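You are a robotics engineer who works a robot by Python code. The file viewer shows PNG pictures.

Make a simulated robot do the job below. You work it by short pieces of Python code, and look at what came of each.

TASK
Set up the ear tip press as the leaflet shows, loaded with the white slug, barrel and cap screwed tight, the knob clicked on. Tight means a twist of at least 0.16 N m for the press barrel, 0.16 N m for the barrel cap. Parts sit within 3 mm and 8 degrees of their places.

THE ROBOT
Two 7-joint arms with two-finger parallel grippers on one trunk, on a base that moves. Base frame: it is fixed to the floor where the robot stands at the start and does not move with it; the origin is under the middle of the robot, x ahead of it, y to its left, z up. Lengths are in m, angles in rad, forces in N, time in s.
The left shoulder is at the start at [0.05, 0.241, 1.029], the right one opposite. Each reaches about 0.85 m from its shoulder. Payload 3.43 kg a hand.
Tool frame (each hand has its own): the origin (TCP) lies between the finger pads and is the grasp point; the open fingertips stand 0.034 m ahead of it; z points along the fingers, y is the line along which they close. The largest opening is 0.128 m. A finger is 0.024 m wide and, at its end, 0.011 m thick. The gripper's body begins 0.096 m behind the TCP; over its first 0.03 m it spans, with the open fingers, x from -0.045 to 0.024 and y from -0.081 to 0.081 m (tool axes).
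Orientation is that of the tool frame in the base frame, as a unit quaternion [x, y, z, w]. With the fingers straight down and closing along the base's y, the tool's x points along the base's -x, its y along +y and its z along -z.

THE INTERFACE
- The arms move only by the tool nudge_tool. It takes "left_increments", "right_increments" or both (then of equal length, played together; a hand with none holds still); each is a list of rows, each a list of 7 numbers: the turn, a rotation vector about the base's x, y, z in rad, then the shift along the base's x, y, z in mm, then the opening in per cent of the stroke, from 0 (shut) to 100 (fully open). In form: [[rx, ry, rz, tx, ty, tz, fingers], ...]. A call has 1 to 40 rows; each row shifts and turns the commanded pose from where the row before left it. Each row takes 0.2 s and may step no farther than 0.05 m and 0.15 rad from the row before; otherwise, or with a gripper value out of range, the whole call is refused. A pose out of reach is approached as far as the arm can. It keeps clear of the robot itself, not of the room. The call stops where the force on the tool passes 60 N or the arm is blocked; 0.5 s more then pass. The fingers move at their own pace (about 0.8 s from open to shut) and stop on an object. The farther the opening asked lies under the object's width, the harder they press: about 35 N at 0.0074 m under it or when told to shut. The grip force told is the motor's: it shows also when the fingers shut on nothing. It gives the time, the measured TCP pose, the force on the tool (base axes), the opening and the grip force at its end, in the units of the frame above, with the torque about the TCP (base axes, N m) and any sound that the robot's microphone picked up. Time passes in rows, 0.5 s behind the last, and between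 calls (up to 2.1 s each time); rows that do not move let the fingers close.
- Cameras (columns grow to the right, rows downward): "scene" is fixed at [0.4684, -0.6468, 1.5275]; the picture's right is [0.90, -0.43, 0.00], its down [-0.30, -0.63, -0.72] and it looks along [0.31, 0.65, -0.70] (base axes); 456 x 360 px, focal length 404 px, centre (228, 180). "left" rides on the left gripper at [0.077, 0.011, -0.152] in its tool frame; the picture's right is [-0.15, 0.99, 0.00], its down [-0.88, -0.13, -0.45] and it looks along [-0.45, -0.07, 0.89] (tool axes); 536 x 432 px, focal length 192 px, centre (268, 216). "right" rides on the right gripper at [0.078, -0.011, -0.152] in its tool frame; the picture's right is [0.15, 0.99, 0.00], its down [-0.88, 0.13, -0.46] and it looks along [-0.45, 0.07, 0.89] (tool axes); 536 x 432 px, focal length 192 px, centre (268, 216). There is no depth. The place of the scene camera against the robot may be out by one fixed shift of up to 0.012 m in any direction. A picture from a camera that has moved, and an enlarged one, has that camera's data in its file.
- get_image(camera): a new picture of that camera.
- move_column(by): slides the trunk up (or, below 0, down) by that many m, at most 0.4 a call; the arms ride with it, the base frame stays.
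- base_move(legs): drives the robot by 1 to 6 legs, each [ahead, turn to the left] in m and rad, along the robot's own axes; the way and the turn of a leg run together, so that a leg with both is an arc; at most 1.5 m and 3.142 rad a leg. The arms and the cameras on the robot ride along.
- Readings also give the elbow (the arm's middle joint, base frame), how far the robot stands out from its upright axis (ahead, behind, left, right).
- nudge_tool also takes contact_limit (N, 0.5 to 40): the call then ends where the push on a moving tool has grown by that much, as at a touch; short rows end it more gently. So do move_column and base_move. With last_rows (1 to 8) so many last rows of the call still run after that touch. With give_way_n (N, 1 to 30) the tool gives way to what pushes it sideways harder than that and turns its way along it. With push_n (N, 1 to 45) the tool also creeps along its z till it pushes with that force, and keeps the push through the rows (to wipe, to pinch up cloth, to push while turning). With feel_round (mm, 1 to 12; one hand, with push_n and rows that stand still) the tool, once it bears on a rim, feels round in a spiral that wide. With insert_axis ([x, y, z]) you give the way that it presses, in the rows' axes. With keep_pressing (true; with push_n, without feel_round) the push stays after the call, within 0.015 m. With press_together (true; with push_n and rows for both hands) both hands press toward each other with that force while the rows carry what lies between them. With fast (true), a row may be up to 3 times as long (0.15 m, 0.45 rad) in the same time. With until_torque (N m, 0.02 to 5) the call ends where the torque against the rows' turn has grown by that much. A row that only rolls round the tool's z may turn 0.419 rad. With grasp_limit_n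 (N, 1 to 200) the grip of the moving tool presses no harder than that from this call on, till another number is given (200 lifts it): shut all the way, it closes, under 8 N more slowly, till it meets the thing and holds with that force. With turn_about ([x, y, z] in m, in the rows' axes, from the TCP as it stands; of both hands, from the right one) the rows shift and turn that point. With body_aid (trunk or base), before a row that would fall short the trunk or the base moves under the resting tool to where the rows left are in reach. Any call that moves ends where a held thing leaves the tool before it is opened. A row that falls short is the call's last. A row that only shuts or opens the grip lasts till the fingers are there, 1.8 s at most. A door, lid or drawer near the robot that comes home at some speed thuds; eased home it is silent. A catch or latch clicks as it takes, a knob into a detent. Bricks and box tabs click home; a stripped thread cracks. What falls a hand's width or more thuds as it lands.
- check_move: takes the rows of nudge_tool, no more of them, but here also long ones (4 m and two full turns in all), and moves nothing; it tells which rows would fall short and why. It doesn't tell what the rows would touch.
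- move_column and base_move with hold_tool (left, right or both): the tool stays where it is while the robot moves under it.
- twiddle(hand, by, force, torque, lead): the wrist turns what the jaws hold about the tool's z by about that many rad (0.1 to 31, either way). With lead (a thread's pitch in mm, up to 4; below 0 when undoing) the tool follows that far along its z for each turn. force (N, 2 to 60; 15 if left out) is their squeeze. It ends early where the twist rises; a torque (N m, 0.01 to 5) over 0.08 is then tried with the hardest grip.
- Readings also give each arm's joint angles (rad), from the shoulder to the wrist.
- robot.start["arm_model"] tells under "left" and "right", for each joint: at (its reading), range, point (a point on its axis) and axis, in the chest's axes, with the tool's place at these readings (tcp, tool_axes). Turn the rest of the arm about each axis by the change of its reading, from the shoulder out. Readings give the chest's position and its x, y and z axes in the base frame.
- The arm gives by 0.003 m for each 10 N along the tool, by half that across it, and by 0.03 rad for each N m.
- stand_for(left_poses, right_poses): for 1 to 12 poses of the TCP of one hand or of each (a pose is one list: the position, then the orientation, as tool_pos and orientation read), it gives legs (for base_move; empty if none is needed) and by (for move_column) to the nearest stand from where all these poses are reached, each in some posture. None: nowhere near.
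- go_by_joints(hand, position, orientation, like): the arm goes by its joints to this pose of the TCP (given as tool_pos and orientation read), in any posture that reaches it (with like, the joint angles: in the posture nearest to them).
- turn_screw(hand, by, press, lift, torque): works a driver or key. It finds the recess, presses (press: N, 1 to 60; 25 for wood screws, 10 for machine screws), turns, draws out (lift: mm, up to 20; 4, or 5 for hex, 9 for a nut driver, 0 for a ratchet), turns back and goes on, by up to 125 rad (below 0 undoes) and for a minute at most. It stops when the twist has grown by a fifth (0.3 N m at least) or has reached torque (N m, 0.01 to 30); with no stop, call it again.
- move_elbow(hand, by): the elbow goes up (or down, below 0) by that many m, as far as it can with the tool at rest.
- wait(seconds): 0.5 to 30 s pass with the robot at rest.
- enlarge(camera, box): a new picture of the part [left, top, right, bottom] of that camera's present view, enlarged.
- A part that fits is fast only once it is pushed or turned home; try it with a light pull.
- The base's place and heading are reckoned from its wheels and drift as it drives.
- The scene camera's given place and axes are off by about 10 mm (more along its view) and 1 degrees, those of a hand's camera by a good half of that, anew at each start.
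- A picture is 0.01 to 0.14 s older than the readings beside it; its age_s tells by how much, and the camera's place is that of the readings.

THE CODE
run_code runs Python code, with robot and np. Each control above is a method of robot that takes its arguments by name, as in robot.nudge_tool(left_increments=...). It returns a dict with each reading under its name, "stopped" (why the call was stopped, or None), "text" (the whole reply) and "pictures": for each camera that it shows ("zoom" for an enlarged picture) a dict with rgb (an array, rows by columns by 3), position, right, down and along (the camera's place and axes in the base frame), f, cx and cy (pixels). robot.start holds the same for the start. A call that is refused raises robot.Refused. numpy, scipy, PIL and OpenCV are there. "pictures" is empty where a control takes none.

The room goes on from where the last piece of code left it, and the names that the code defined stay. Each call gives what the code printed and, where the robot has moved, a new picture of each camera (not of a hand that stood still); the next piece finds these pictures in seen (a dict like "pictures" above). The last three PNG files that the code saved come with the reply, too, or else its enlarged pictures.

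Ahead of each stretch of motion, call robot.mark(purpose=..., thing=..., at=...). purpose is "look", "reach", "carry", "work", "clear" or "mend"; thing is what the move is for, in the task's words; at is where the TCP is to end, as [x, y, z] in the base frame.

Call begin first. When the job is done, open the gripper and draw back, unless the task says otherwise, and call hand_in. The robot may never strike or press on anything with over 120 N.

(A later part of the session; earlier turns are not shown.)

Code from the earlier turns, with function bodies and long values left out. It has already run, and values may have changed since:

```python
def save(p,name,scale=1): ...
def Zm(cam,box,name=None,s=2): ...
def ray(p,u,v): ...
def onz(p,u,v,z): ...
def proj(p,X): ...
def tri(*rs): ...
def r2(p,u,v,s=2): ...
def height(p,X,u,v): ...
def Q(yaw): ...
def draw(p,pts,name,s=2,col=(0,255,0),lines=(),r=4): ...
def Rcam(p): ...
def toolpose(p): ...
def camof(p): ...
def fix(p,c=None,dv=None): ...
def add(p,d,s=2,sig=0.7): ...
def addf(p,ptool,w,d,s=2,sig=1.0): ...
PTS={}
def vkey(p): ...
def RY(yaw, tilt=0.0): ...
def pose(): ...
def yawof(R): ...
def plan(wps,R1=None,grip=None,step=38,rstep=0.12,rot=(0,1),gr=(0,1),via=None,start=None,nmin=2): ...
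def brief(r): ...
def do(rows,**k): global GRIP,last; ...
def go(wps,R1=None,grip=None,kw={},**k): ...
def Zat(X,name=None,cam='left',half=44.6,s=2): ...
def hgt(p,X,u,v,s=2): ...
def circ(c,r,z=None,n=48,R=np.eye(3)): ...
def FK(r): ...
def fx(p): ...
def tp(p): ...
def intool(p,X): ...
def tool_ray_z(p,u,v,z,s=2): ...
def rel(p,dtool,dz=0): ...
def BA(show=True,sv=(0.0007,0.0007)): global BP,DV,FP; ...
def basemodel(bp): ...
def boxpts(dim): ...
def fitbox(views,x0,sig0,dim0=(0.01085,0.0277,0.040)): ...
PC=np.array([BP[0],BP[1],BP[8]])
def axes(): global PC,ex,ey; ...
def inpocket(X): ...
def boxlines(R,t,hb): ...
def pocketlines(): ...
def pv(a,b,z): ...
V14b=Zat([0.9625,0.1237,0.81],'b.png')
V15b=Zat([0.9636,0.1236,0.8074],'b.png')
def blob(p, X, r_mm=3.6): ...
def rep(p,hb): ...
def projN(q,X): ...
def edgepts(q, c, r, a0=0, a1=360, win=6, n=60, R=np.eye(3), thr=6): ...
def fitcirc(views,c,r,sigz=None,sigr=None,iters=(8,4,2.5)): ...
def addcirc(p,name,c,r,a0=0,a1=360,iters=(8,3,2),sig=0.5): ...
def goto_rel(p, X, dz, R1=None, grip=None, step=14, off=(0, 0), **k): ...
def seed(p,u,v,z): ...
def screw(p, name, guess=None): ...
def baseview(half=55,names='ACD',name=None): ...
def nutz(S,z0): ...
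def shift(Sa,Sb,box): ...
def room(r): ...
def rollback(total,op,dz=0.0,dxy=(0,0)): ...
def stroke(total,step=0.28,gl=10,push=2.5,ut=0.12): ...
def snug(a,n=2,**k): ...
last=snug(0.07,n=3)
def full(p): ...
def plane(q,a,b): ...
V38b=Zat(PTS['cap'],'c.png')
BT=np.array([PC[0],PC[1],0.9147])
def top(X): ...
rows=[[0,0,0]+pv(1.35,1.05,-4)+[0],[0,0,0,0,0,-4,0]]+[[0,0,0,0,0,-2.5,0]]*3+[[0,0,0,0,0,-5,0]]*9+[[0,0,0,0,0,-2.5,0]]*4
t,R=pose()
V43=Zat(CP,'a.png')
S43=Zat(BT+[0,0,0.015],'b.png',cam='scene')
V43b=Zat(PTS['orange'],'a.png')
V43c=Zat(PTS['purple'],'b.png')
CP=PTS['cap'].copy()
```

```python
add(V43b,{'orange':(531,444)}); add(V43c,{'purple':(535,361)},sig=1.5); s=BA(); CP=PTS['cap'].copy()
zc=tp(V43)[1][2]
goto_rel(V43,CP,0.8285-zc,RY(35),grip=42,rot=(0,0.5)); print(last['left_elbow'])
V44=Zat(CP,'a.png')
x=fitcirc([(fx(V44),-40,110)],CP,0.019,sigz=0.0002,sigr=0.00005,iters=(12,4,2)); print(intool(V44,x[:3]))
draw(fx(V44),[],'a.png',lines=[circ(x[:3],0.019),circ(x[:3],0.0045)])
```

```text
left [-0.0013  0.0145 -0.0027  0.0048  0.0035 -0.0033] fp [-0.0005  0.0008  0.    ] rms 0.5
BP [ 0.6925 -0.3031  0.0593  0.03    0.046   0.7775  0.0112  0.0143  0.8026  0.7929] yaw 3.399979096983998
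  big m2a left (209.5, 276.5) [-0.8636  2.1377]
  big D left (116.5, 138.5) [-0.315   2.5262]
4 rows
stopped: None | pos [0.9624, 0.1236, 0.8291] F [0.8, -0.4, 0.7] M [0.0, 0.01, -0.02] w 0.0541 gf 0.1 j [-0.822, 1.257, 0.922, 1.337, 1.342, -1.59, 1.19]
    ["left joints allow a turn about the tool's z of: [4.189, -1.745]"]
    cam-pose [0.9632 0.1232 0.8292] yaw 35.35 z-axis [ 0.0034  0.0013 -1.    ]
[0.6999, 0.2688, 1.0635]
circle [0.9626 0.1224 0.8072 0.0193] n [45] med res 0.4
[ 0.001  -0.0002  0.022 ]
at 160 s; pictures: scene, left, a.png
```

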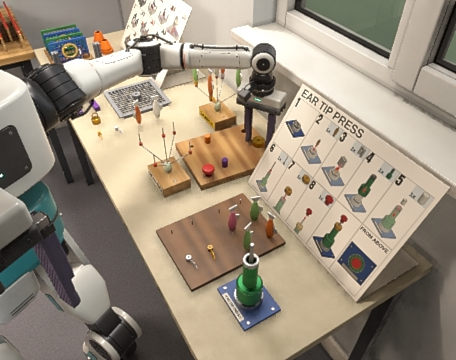

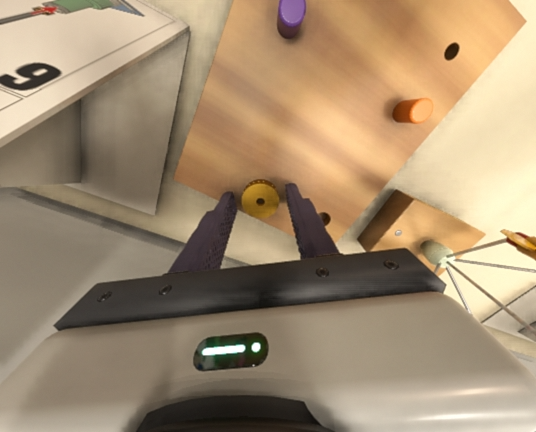

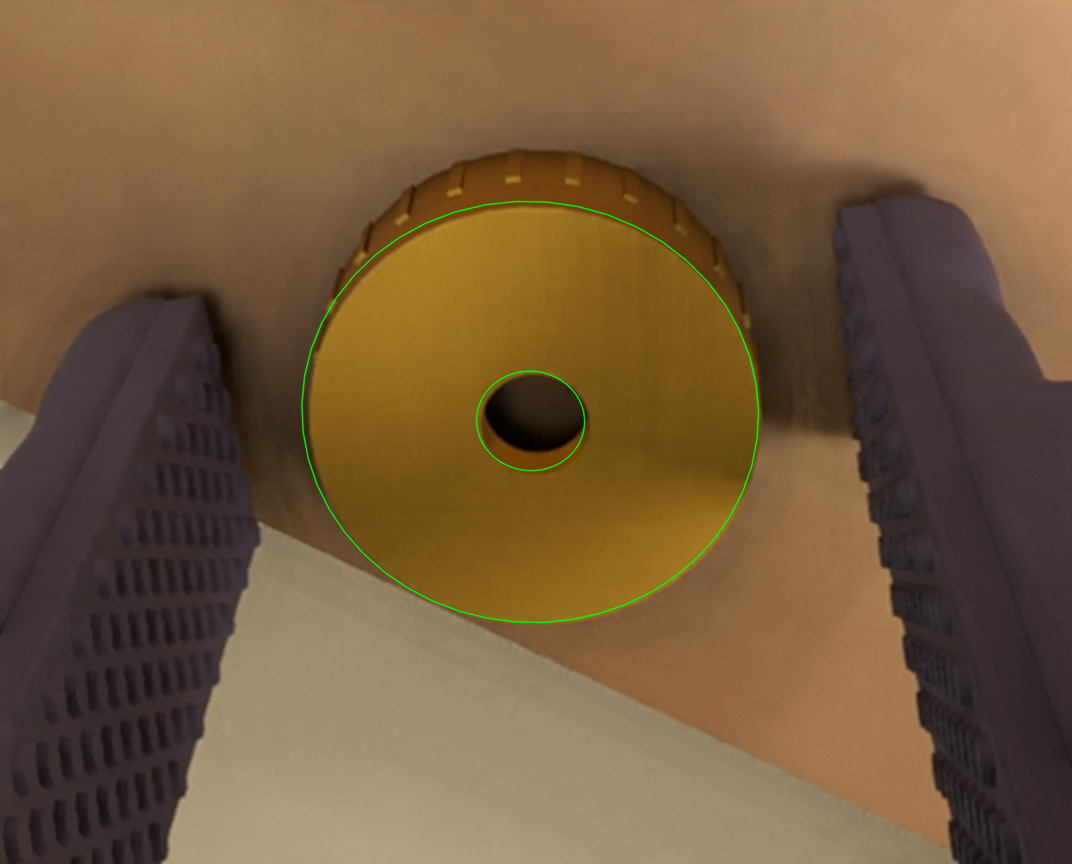

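```python
c=tool_ray_z(V44,535,423,0.022); print(c)
v=toolpose(V44)[0]@np.array([c[0],c[1],0])*1000
do([[0,0.002,0,v[0],v[1],-0.4,34],[0,0,0,0,0,0,0],[0,0,0,0,0,0,0]],grasp_limit_n=22)
V45=Zat(CP,'a.png'); V45b=Zat(PTS['orange'],'b.png')
```

```text
[0.0008 0.0001 0.022 ]
stopped: None | pos [0.963, 0.1231, 0.8294] F [0.3, -0.5, -0.5] M [-0.04, 0.01, -0.01] w 0.0374 gf 21.0 j [-0.817, 1.262, 0.911, 1.321, 1.354, -1.588, 1.185]
    ["left joints allow a turn about the tool's z of: [4.189, -1.745]"]
    cam-pose [0.9629 0.1232 0.8286] yaw 35.3 z-axis [-0.0048 -0.003  -1.    ]
at 162 s; pictures: scene, left, a.png, b.png
```

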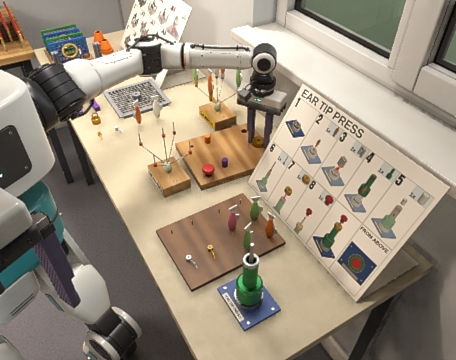

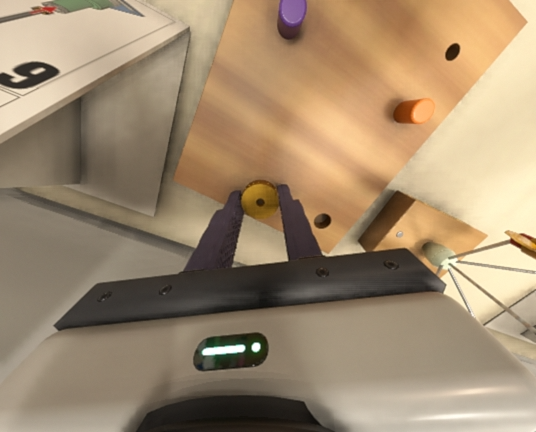

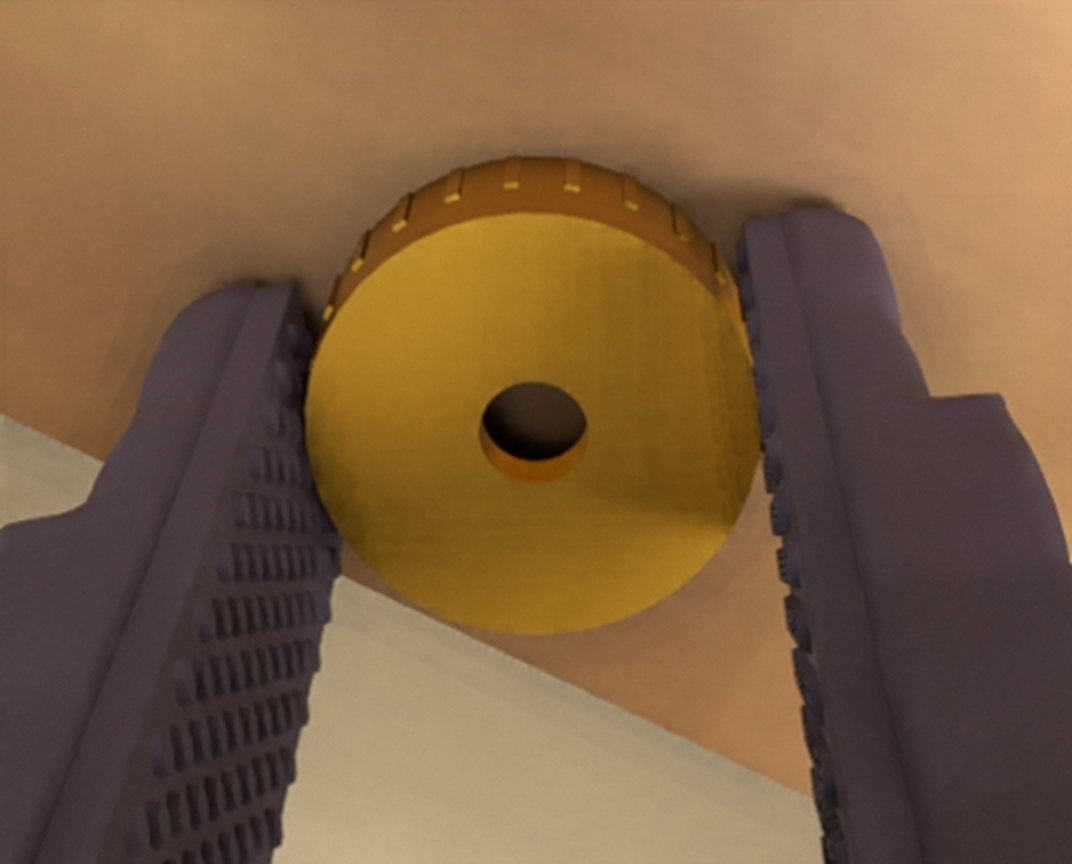

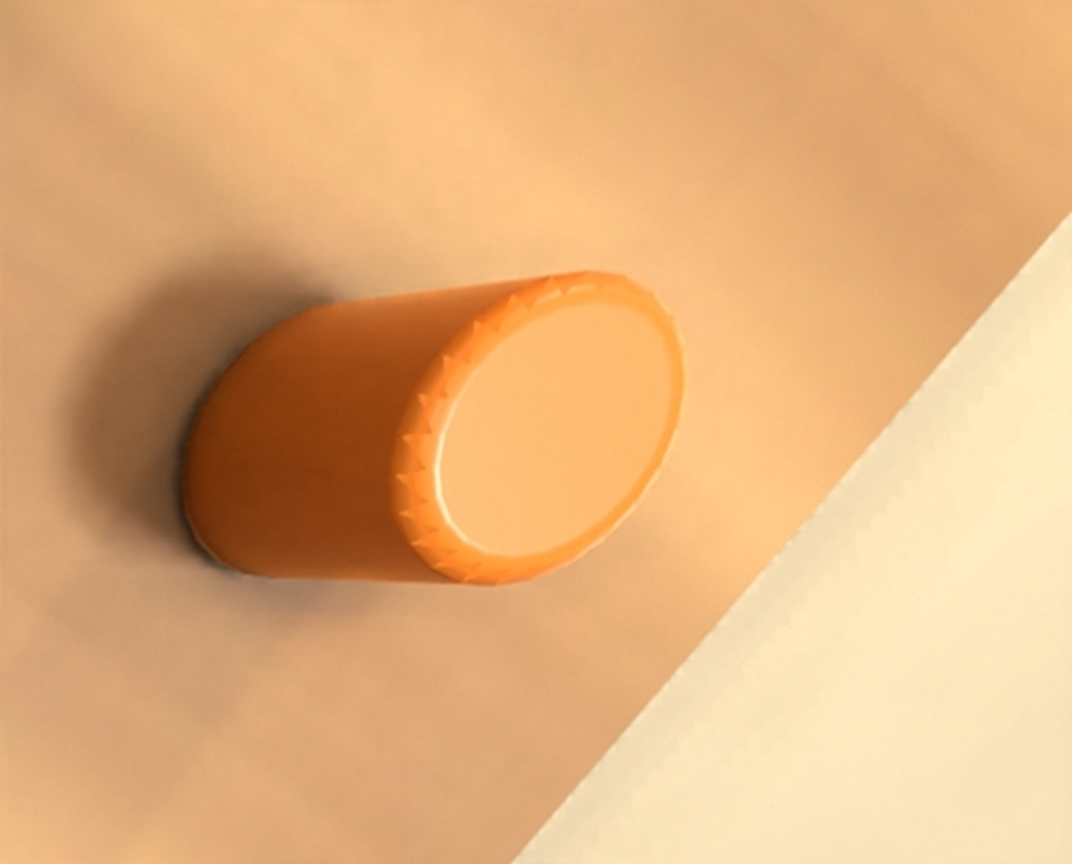

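```python
add(V45,{'cap':(533,432)}); add(V45b,{'orange':(556,428)},sig=1.5); s=BA(); axes()
ct_t=intool(V45,PTS['cap']); cb_t=ct_t+tp(V45)[0].T@np.array([0,0,-0.0156]); print(ct_t,cb_t,tp(V45)[0][:,2])
robot.mark(purpose='carry',thing='barrel cap',at=[PC[0],PC[1],0.95])
t,R=pose()
go([[t[0]-0.001,t[1],0.86],[t[0]-0.018,t[1]-0.004,0.92],[0.86,0.04,0.99],[0.76,-0.16,1.03],[PC[0]+0.006,PC[1]+0.018,1.03],[PC[0],PC[1],1.005]],RY(50),grip=0,rot=(0.25,0.85))
print(last['left_elbow'])
V46=Zat(BT+[0,0,0.03],'a.png'); S46=Zat(BT+[0,0,0.04],'b.png',cam='scene'); V46b=Zat([PC[0],PC[1],0.78],'c.png')
```

```text
left [-0.0014  0.0145 -0.0028  0.0048  0.0035 -0.0033] fp [-0.0005  0.0008  0.    ] rms 0.51
BP [ 0.6925 -0.3031  0.0594  0.03    0.046   0.7775  0.0112  0.0143  0.8026  0.7929] yaw 3.4044546755650344
  big m2a left (209.5, 276.5) [-0.8636  2.1288]
  big D left (116.5, 138.5) [-0.3089  2.5269]
[ 0.0002 -0.0001  0.0213] [ 0.0001 -0.0001  0.0369] [-0.0045 -0.0031 -1.    ]
24 rows
stopped: None | pos [0.6917, -0.3029, 1.0041] F [-0.1, 0.0, -1.3] M [0.0, -0.02, 0.02] w 0.0374 gf 20.2 j [-0.965, 2.417, 1.049, 1.578, 2.009, -1.492, 2.644]
    ["left joints allow a turn about the tool's z of: [5.585, -0.349]"]
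    cam-pose [ 0.6932 -0.3033  1.0055] yaw 50.0 z-axis [ 0.0031  0.0059 -1.    ]
[0.7331, -0.0089, 1.2579]
at 167 s; pictures: scene, left, a.png, b.png, c.png
```

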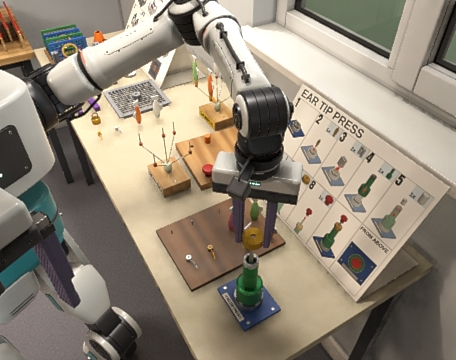

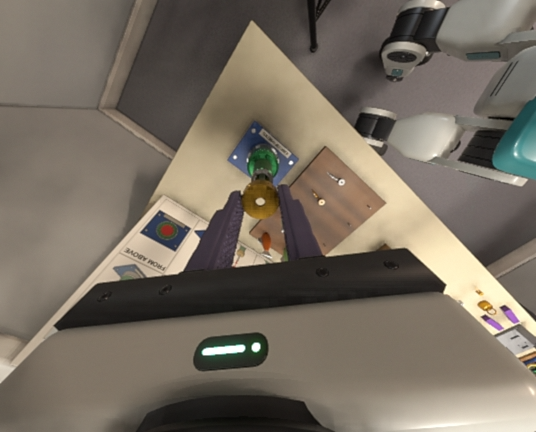

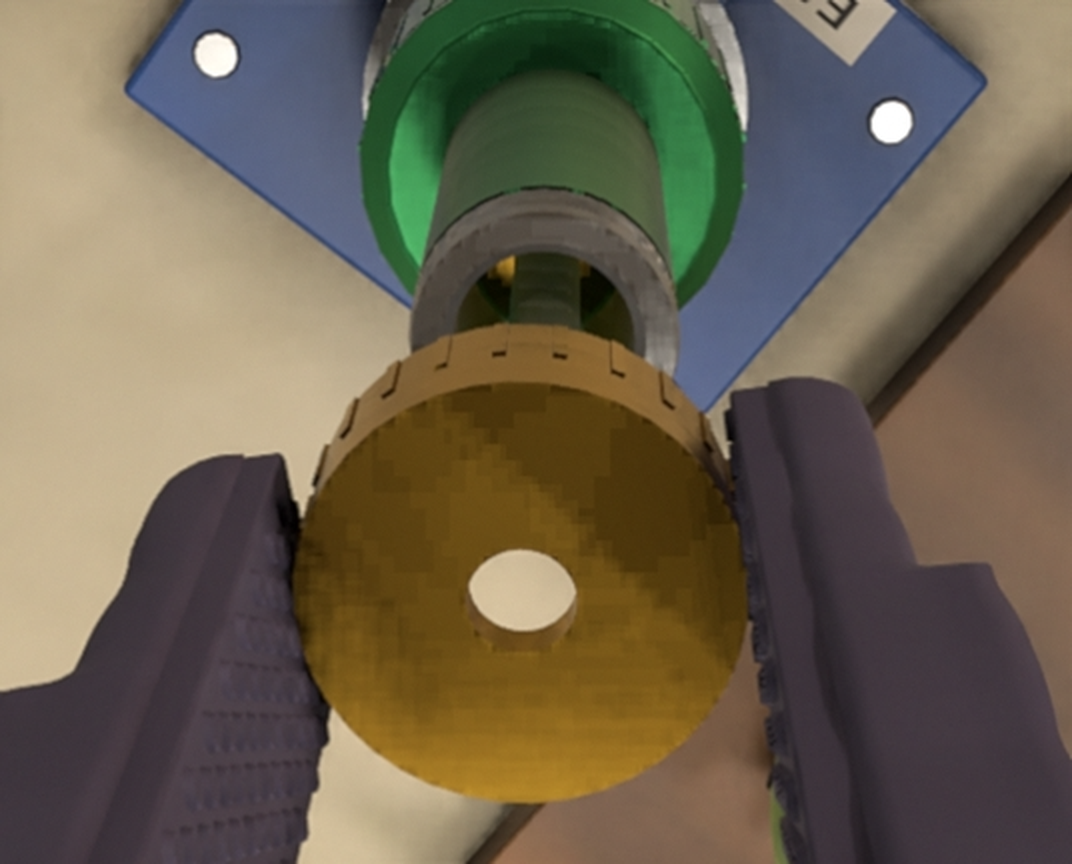

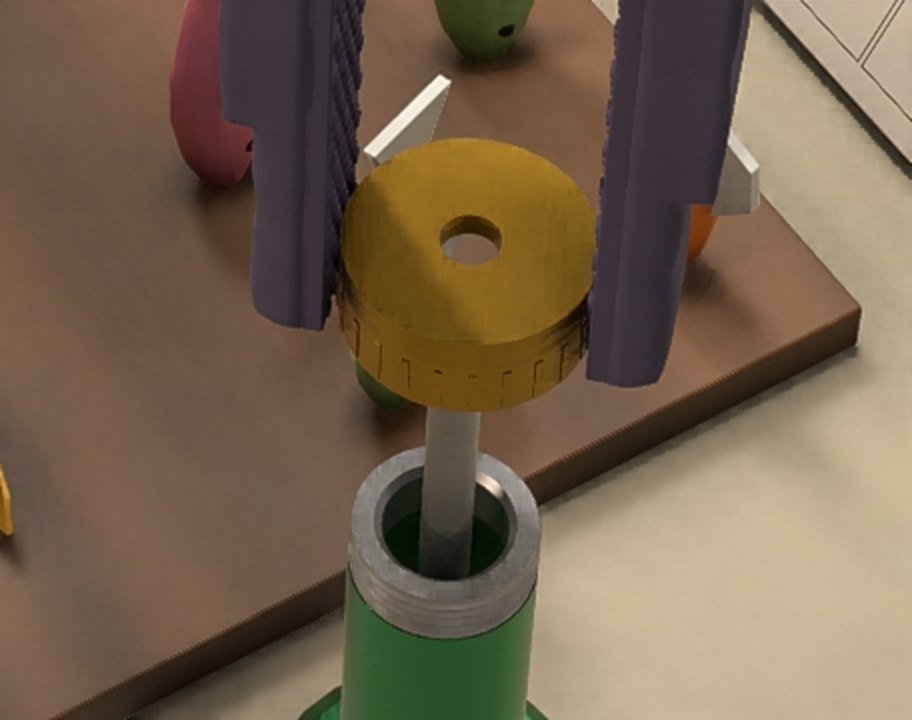

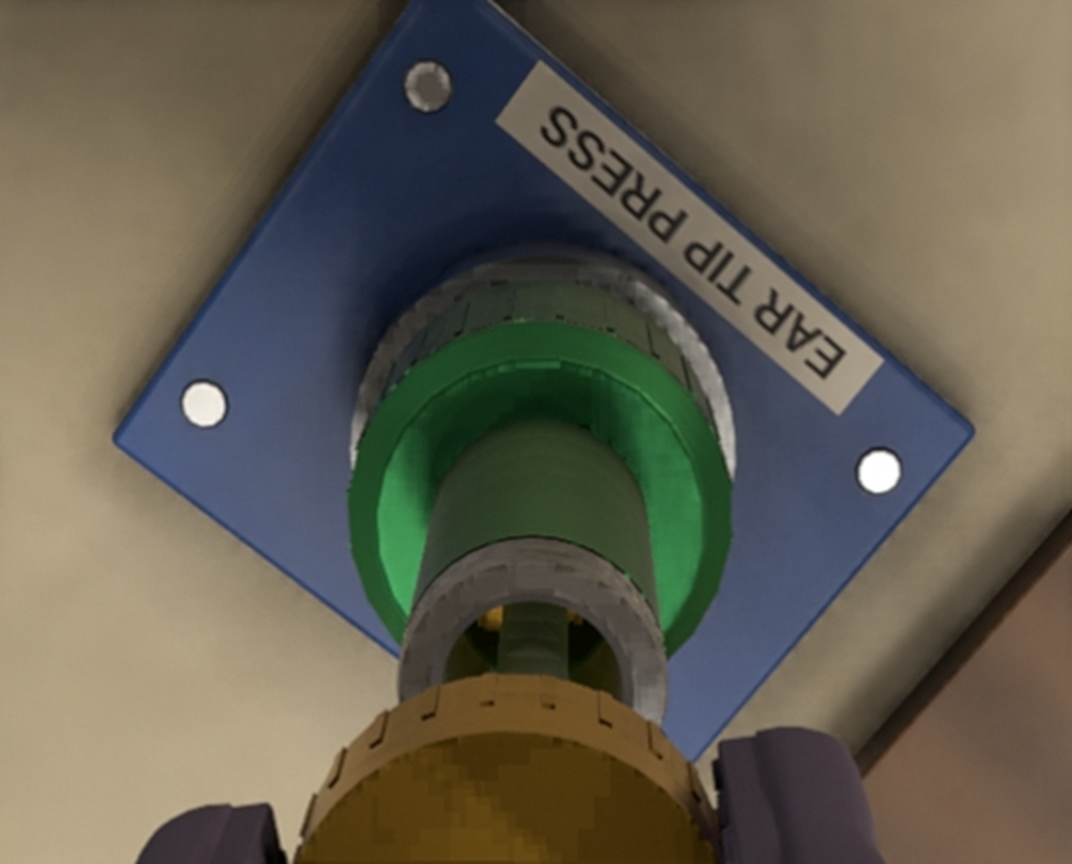

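```python
add(V46b,{'A':(878,470),'C':(204,403),'D':(428,86)}); s=BA(); axes(); R,t=tp(V46); BT=np.array([PC[0],PC[1],0.9147])
print('cap top',top(t+R@ct_t),'bottom',top(t+R@cb_t),R[:,2], 'hole px',proj(fx(V46),t+R@ct_t)*2)
xs=fitcirc([(fix(S46),0,360)],t+R@ct_t,0.0045,sigz=0.0002,sigr=0.0001,iters=(4,2,2)); print('hole by scene',top(xs[:3]))
xh=fitcirc([(fx(V46),170,290)],BT-[0,0,0.0009],0.0098,sigr=0.0001,sigz=0.0001,iters=(3,2)); print('bore by hand cam',top(xh[:3]))
print('tri',top(tri(r2(fx(V46),522,600),ray(fix(S46),*proj(fix(S46),xs[:3])))[0]))
L=[circ(t+R@ct_t,0.019),circ(t+R@ct_t,0.0045),circ(BT,0.0147),circ(BT-[0,0,0.001],0.0098)]
draw(fx(V46),[],'a.png',lines=L); draw(fix(S46),[],'b.png',lines=L)
```

```text
left [-0.0014  0.0145 -0.0027  0.0048  0.0035 -0.0033] fp [-0.0005  0.0008  0.    ] rms 0.51
BP [ 0.6924 -0.303   0.0593  0.03    0.046   0.7775  0.0112  0.0143  0.8026  0.7929] yaw 3.3977497317041463
  big m2a left (209.5, 276.5) [-0.8652  2.1281]
  big D left (116.5, 138.5) [-0.282   2.5168]
cap top [ 1.0677 -0.5469 69.6499] bottom [ 1.183 -0.399 54.051] [ 0.0032  0.0058 -1.    ] hole px [521.6048 602.084 ]
circle [ 0.6931 -0.304   0.9844  0.0046] n [60] med res 0.03
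hole by scene [ 0.6145 -1.0386 69.6514]
circle [ 0.6925 -0.3032  0.9138  0.0098] n [59] med res 0.06
bore by hand cam [ 0.014  -0.1933 -0.8995]
tri [ 1.1957 -0.3586 68.6002]
at 167 s; pictures: a.png, b.png
```

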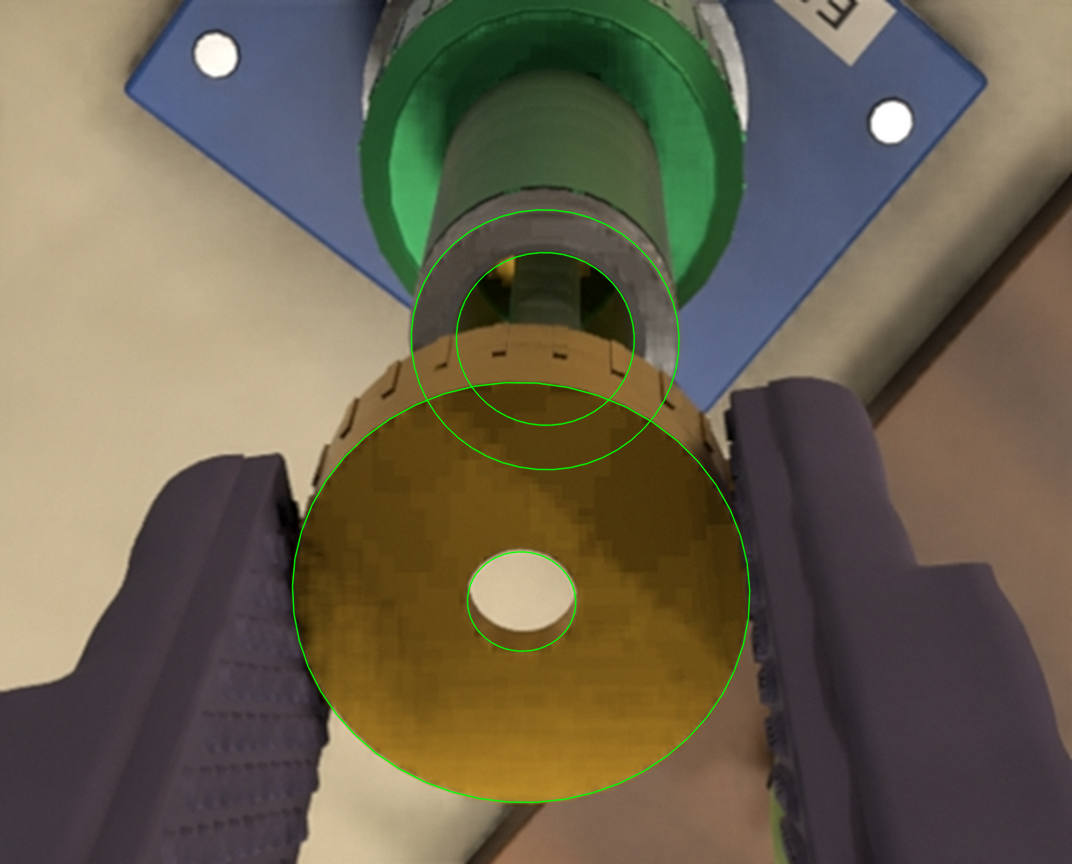

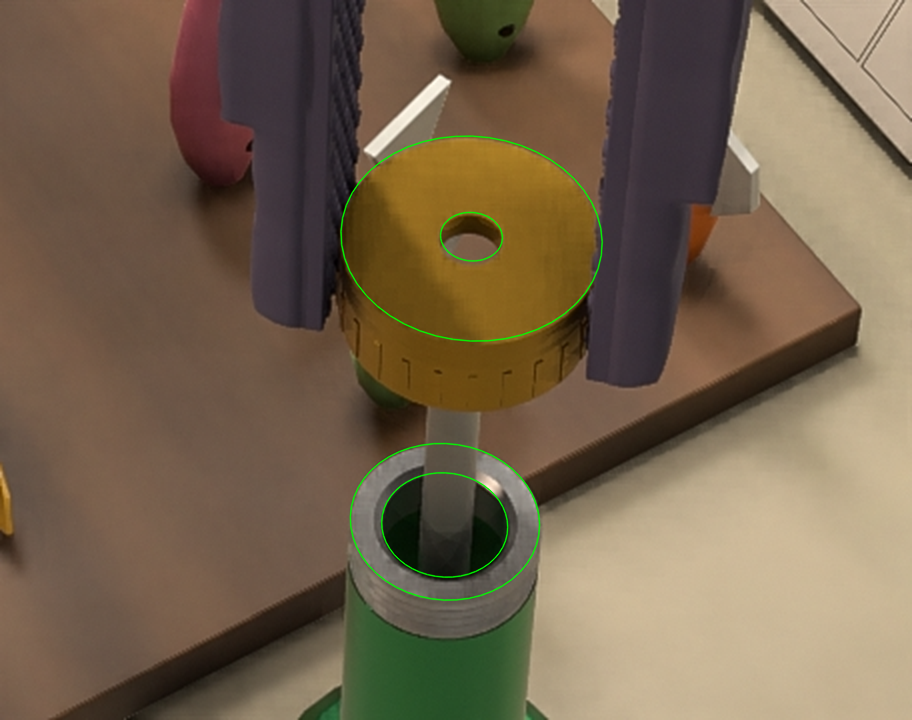

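```python
rows=[[-0.006,0.004,0]+pv(-0.8,0.55,-5)+[0],[0,0,0,0,0,-6,0],[0,0,0,0,0,-5,0]]+[[0,0,0,0,0,-3,0]]*3+[[0,0,0,0,0,-6.5,0]]*4+[[0,0,0,0,0,-1.6,0]]*8
do(rows,contact_limit=4)
V47=Zat(BT,'a.png'); S47=Zat(BT+[0,0,0.01],'b.png',cam='scene'); V47b,d=baseview(name='c.png'); add(V47b,d); s=BA(); axes(); R,t=tp(V47)
print('cap top',top(t+R@ct_t),'bottom',top(t+R@cb_t),R[:,2])
```

```text
stopped: stopped in row 16 (left hand): the force on the tool changed by as much as was asked; the commanded pose now lies on the row's line, as far along as the tool got | pos [0.6915, -0.3029, 0.9486] F [2.8, -1.2, -0.4] M [-0.01, -0.03, -0.03] w 0.0374 gf 20.1 j [-1.012, 2.416, 0.946, 1.642, 1.97, -1.328, 2.665]
    ["left joints allow a turn about the tool's z of: [5.585, -0.349]", "stopped in row 16 (left hand): the force on the tool changed by as much as was asked; the commanded pose now lies on the row's line, as far along as the tool got"]
    cam-pose [ 0.6918 -0.3023  0.95  ] yaw 50.06 z-axis [ 0.001  -0.0024 -1.    ]
circle [ 0.6595 -0.2576  0.7775  0.0034] n [60] med res 0.02
circle [ 0.7252 -0.3463  0.7775  0.0034] n [60] med res 0.02
circle [ 0.665  -0.35    0.7775  0.0034] n [60] med res 0.03
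left [-0.0013  0.0144 -0.0027  0.0048  0.0035 -0.0033] fp [-0.0005  0.0008  0.    ] rms 0.51
BP [ 0.6924 -0.303   0.0593  0.03    0.046   0.7776  0.0112  0.0143  0.8027  0.793 ] yaw 3.396000648523018
  big m2a left (209.5, 276.5) [-0.8623  2.1256]
  big D left (116.5, 138.5) [-0.2989  2.4927]
cap top [-0.47   -0.2804 13.3733] bottom [-0.3969 -0.2627 -2.2265] [ 0.001  -0.0027 -1.    ]
at 171 s; pictures: scene, left, a.png, b.png, c.png
```

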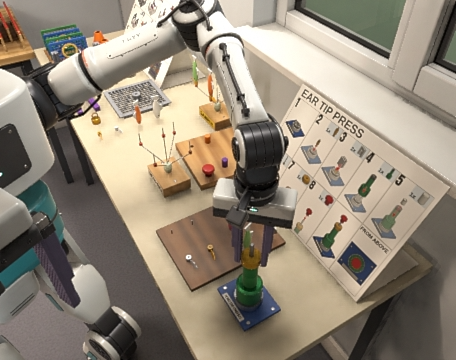

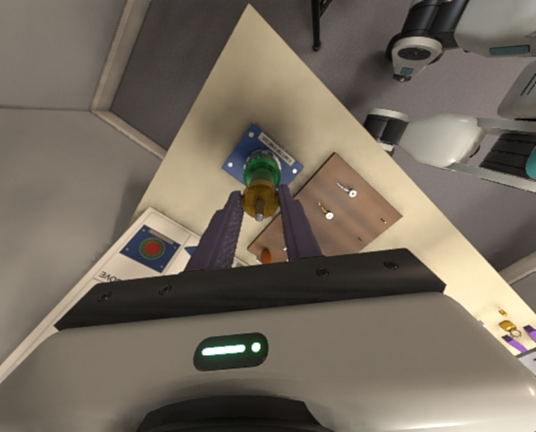

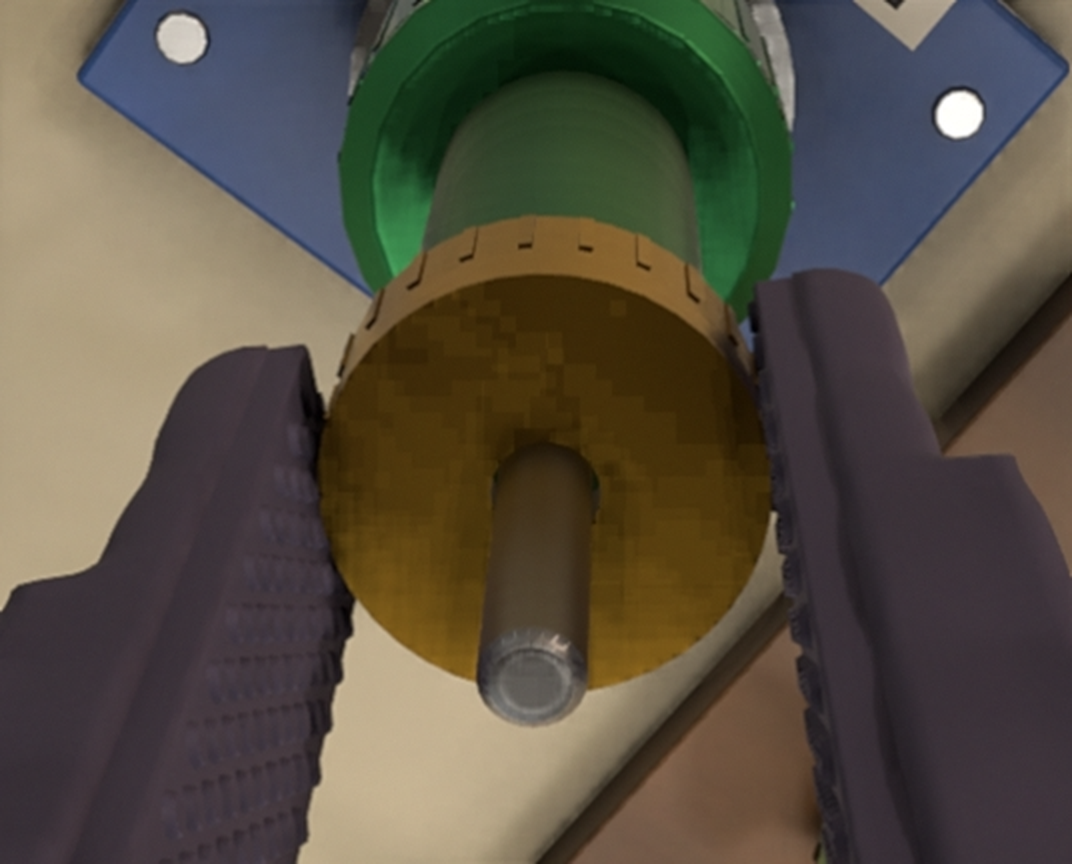

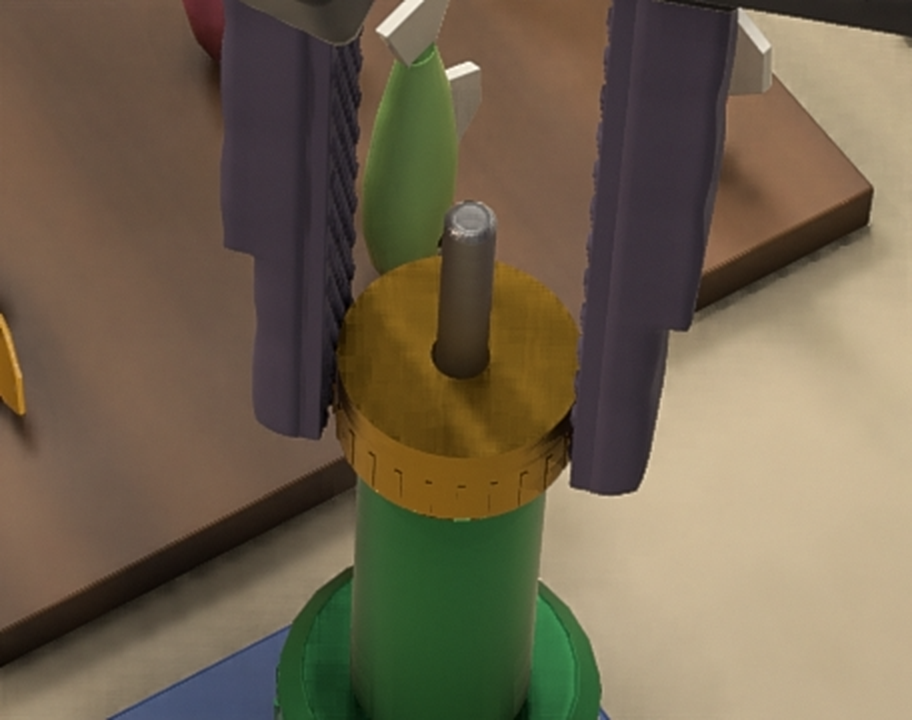

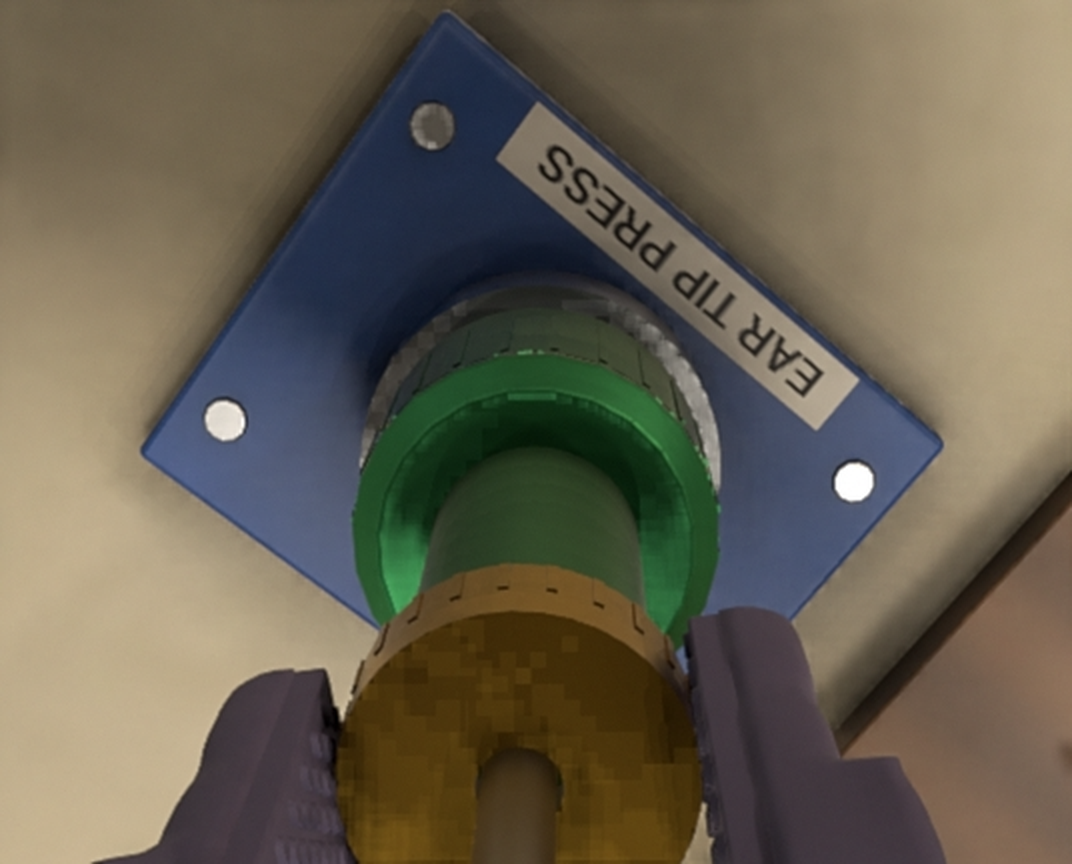

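```python
robot.mark(purpose='work',thing='barrel cap',at=[PC[0],PC[1],0.944])
rows=[[0,0,-0.08,0.45,-0.1,0,0]]+[[0,0,-0.19,0,0,0,0]]*28
print(robot.check_move(left_increments=rows)['text'])
try: r=do(rows,push_n=5,until_torque=0.1)
except robot.Refused as e: print(e)
S48=Zat(BT+[0,0,0.01],'b.png',cam='scene'); V48=Zat(BT,'a.png')
def capz(S,z0,a0=0,a1=360):
    x=fitcirc([(fix(S),a0,a1)],[PC[0],PC[1],z0],0.019,sigr=0.00005,sigz=0.002,iters=(4,2,2)); o,d=ray(fix(S),*proj(fix(S),x[:3])); return top(height(fix(S),PC,*proj(fix(S),x[:3])))
print(capz(S47,0.928),capz(S48,0.927))
```

```text
every row is in reach
stopped: None | pos [0.6918, -0.3031, 0.9462] F [-0.2, -2.3, 3.2] M [-0.03, 0.05, 0.03] w 0.0374 gf 19.2 j [-1.178, 2.346, 1.185, 1.649, 1.831, -1.447, -2.688]
    ["left joints allow a turn about the tool's z of: [0.175, -5.76]"]
    cam-pose [ 0.6921 -0.3024  0.9464] yaw 100.62 z-axis [ 0.0012 -0.0099 -0.9999]
circle [ 0.6924 -0.3032  0.9269  0.019 ] n [45] med res 0.42
circle [ 0.6918 -0.304   0.9266  0.019 ] n [33] med res 0.42
[ 0.0467 -0.0339 11.9735] [ 0.0207 -0.015  10.3579]
at 177 s; pictures: scene, left, b.png, a.png
```

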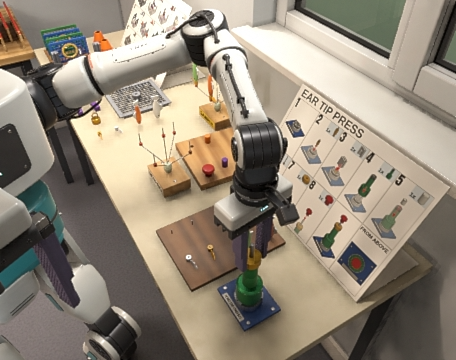

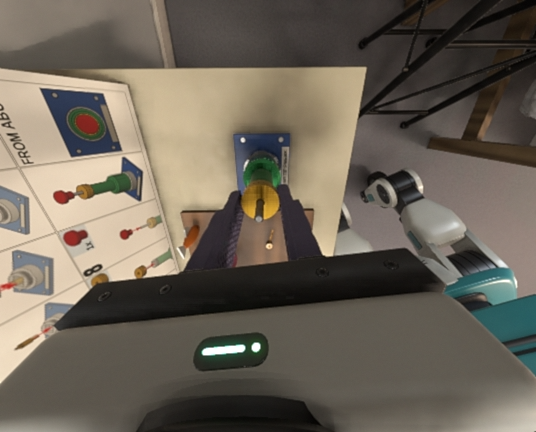

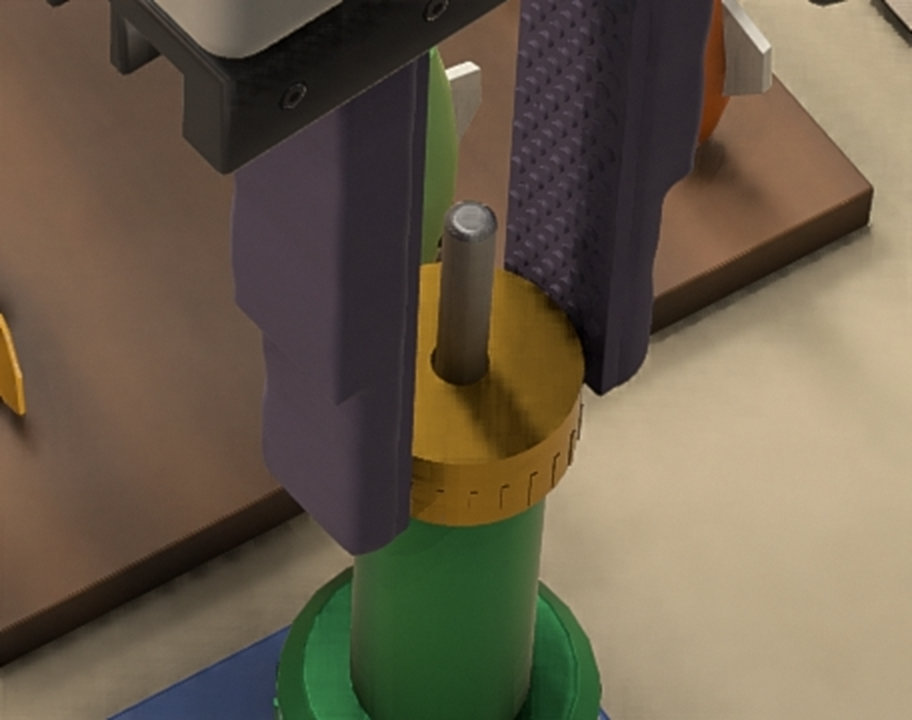

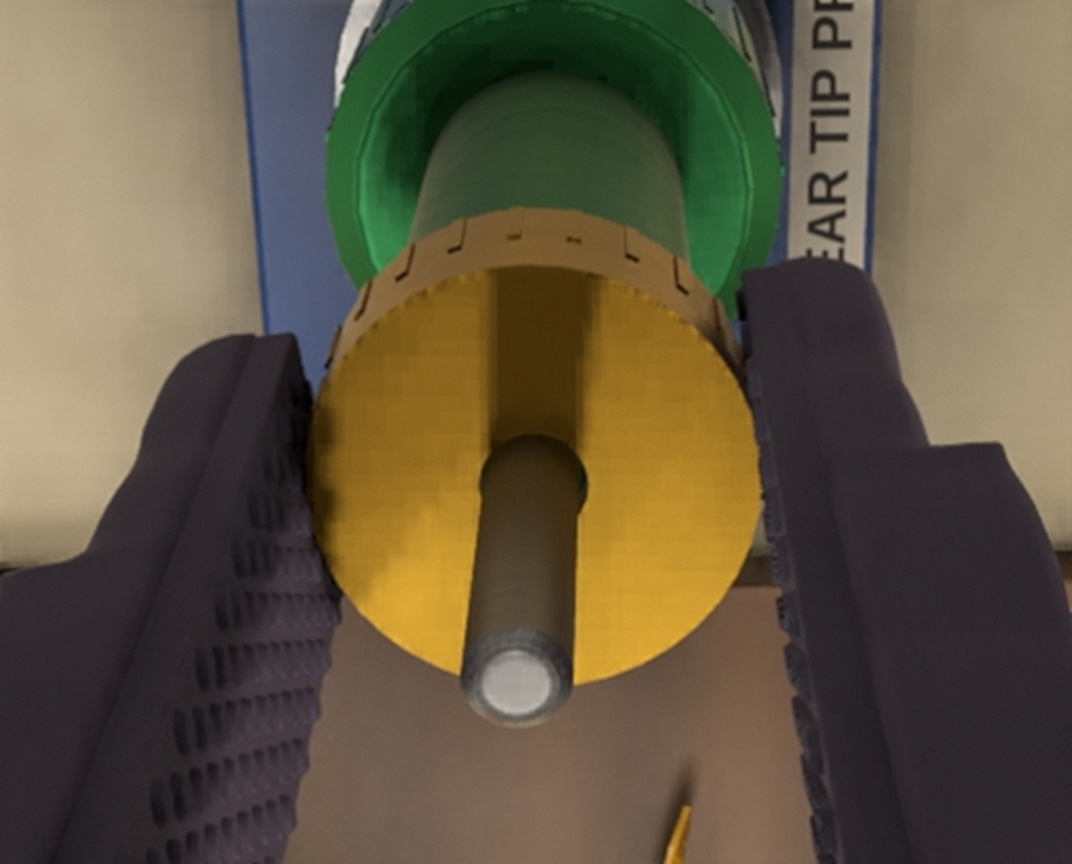

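```python
rollback(5.5,38,dz=0.8)
print(room(last))
stroke(5.5,gl=14,step=0.22,ut=0.1)
S49=Zat(BT+[0,0,0.01],'b.png',cam='scene'); print(capz(S49,0.9235))
```

```text
stopped: None | pos [0.6933, -0.3019, 0.9441] F [-0.3, 0.4, -0.7] M [-0.04, 0.0, 0.0] w 0.0485 gf 0.0 j [-0.853, 2.541, 0.665, 1.644, 2.166, -1.155, 2.667]
    ["left joints allow a turn about the tool's z of: [5.76, -0.349]"]
    cam-pose [ 0.6934 -0.3023  0.9436] yaw 55.63 z-axis [ 0.002  -0.0015 -1.    ]
[5.76, -0.349]
stopped: None | pos [0.6915, -0.3016, 0.943] F [-2.3, 0.8, 2.9] M [0.04, 0.01, 0.01] w 0.0374 gf 14.2 j [-1.145, 2.361, 1.124, 1.644, 1.864, -1.415, -2.705]
    ["left joints allow a turn about the tool's z of: [0.175, -5.76]"]
    cam-pose [ 0.6926 -0.3037  0.942 ] yaw 100.39 z-axis [-0.0028 -0.0027 -1.    ]
circle [ 0.6923 -0.3033  0.9237  0.019 ] n [34] med res 0.41
[ 0.1092 -0.0791  8.5819]
at 188 s; pictures: scene, left, b.png
```

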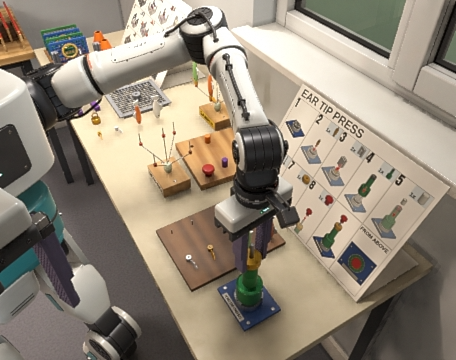

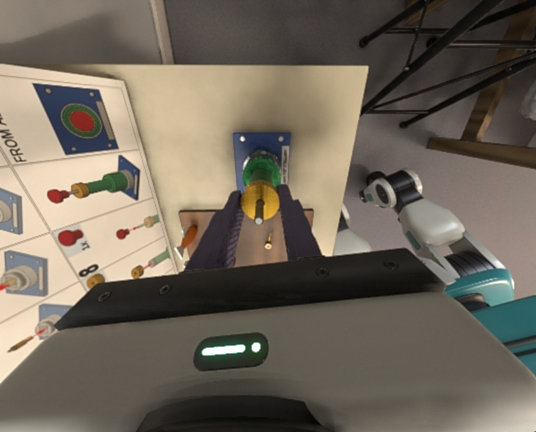

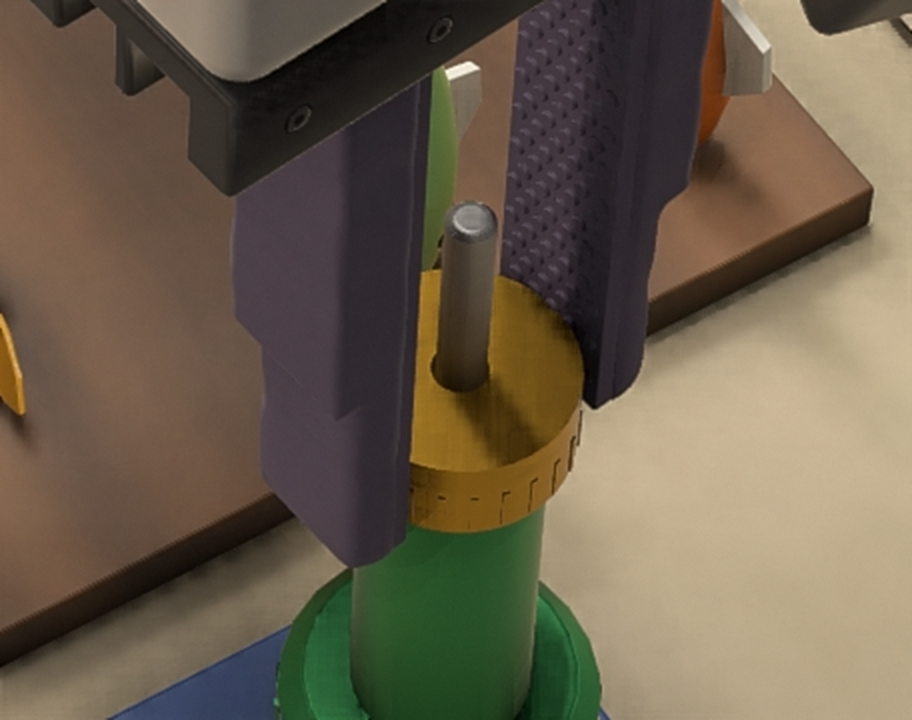

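```python
rollback(5.5,38,dz=0.3,dxy=(-0.3,0))
stroke(5.5,gl=14,step=0.2,ut=0.1)
S50=Zat(BT+[0,0,0.01],'b.png',cam='scene'); print(capz(S50,0.9215))
```

```text
stopped: None | pos [0.6926, -0.3019, 0.941] F [-0.4, 0.8, 0.1] M [0.01, 0.0, 0.0] w 0.0491 gf 0.0 j [-0.88, 2.522, 0.695, 1.641, 2.142, -1.169, 2.681]
    ["left joints allow a turn about the tool's z of: [5.76, -0.349]"]
    cam-pose [ 0.6942 -0.3028  0.9413] yaw 55.83 z-axis [-0.0061 -0.0015 -1.    ]
stopped: None | pos [0.6924, -0.3022, 0.9377] F [-2.6, -1.2, 1.8] M [0.03, 0.02, 0.03] w 0.0375 gf 11.8 j [-1.154, 2.356, 1.124, 1.649, 1.855, -1.405, -2.704]
    ["left joints allow a turn about the tool's z of: [0.175, -5.76]"]
    cam-pose [ 0.6926 -0.3018  0.9381] yaw 100.38 z-axis [-0.0036 -0.0064 -1.    ]
circle [ 0.6926 -0.303   0.9215  0.019 ] n [35] med res 0.06
[ 0.1435 -0.104   6.952 ]
at 200 s; pictures: scene, left, b.png
```

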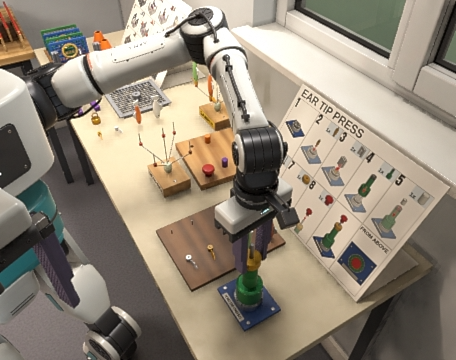

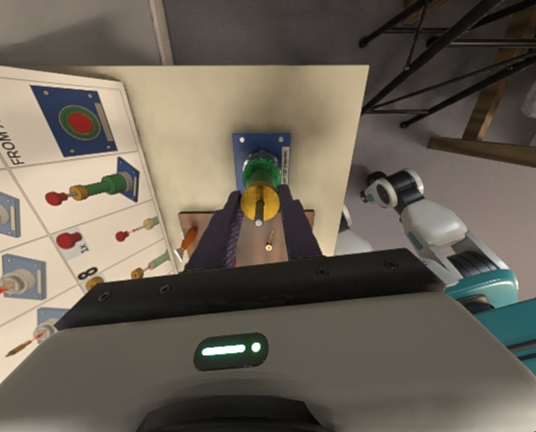

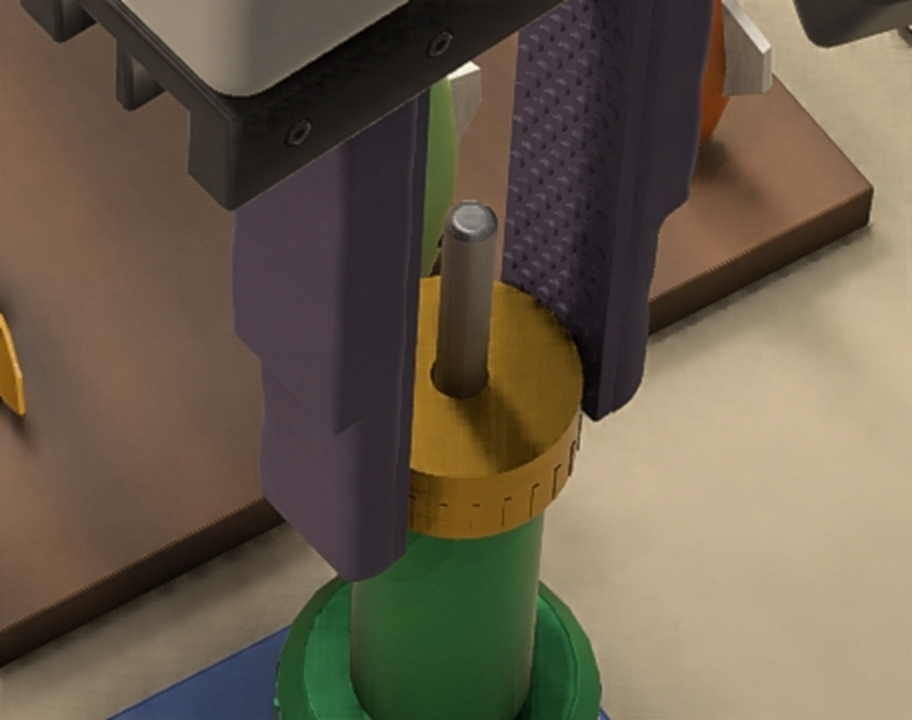

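```python
rollback(5.0,38,dz=1.0,dxy=(-0.3,-0.2))
stroke(4.8,gl=16,step=0.125,ut=0.1)
S51=Zat(BT+[0,0,0.01],'b.png',cam='scene'); print(capz(S51,0.9207))
```

```text
stopped: None | pos [0.6946, -0.3014, 0.9387] F [-0.9, 0.5, -0.2] M [0.03, -0.01, -0.02] w 0.0483 gf 0.1 j [-0.888, 2.517, 0.705, 1.642, 2.128, -1.171, 2.189]
    ["left joints allow a turn about the tool's z of: [5.236, -0.873]"]
    cam-pose [ 0.6935 -0.3028  0.9381] yaw 27.17 z-axis [-0.0019 -0.0029 -1.    ]
stopped: stopped in row 19 (left hand): the torque grew by the amount asked; the commanded pose is now the measured one | pos [0.6916, -0.3035, 0.9375] F [0.8, 1.2, 0.3] M [-0.03, -0.02, -0.11] w 0.0372 gf 13.6 j [-1.026, 2.421, 0.93, 1.641, 1.969, -1.302, 0.152]
    ["left joints allow a turn about the tool's z of: [3.142, -2.967]", 'stopped in row 19 (left hand): the torque grew by the amount asked; the commanded pose is now the measured one']
    cam-pose [ 0.6927 -0.3027  0.9366] yaw -93.88 z-axis [-0.0012  0.0015 -1.    ]
circle [ 0.6923 -0.3034  0.9214  0.019 ] n [32] med res 0.28
[ 0.0838 -0.0607  6.1365]
at 209 s; pictures: scene, left, b.png
```

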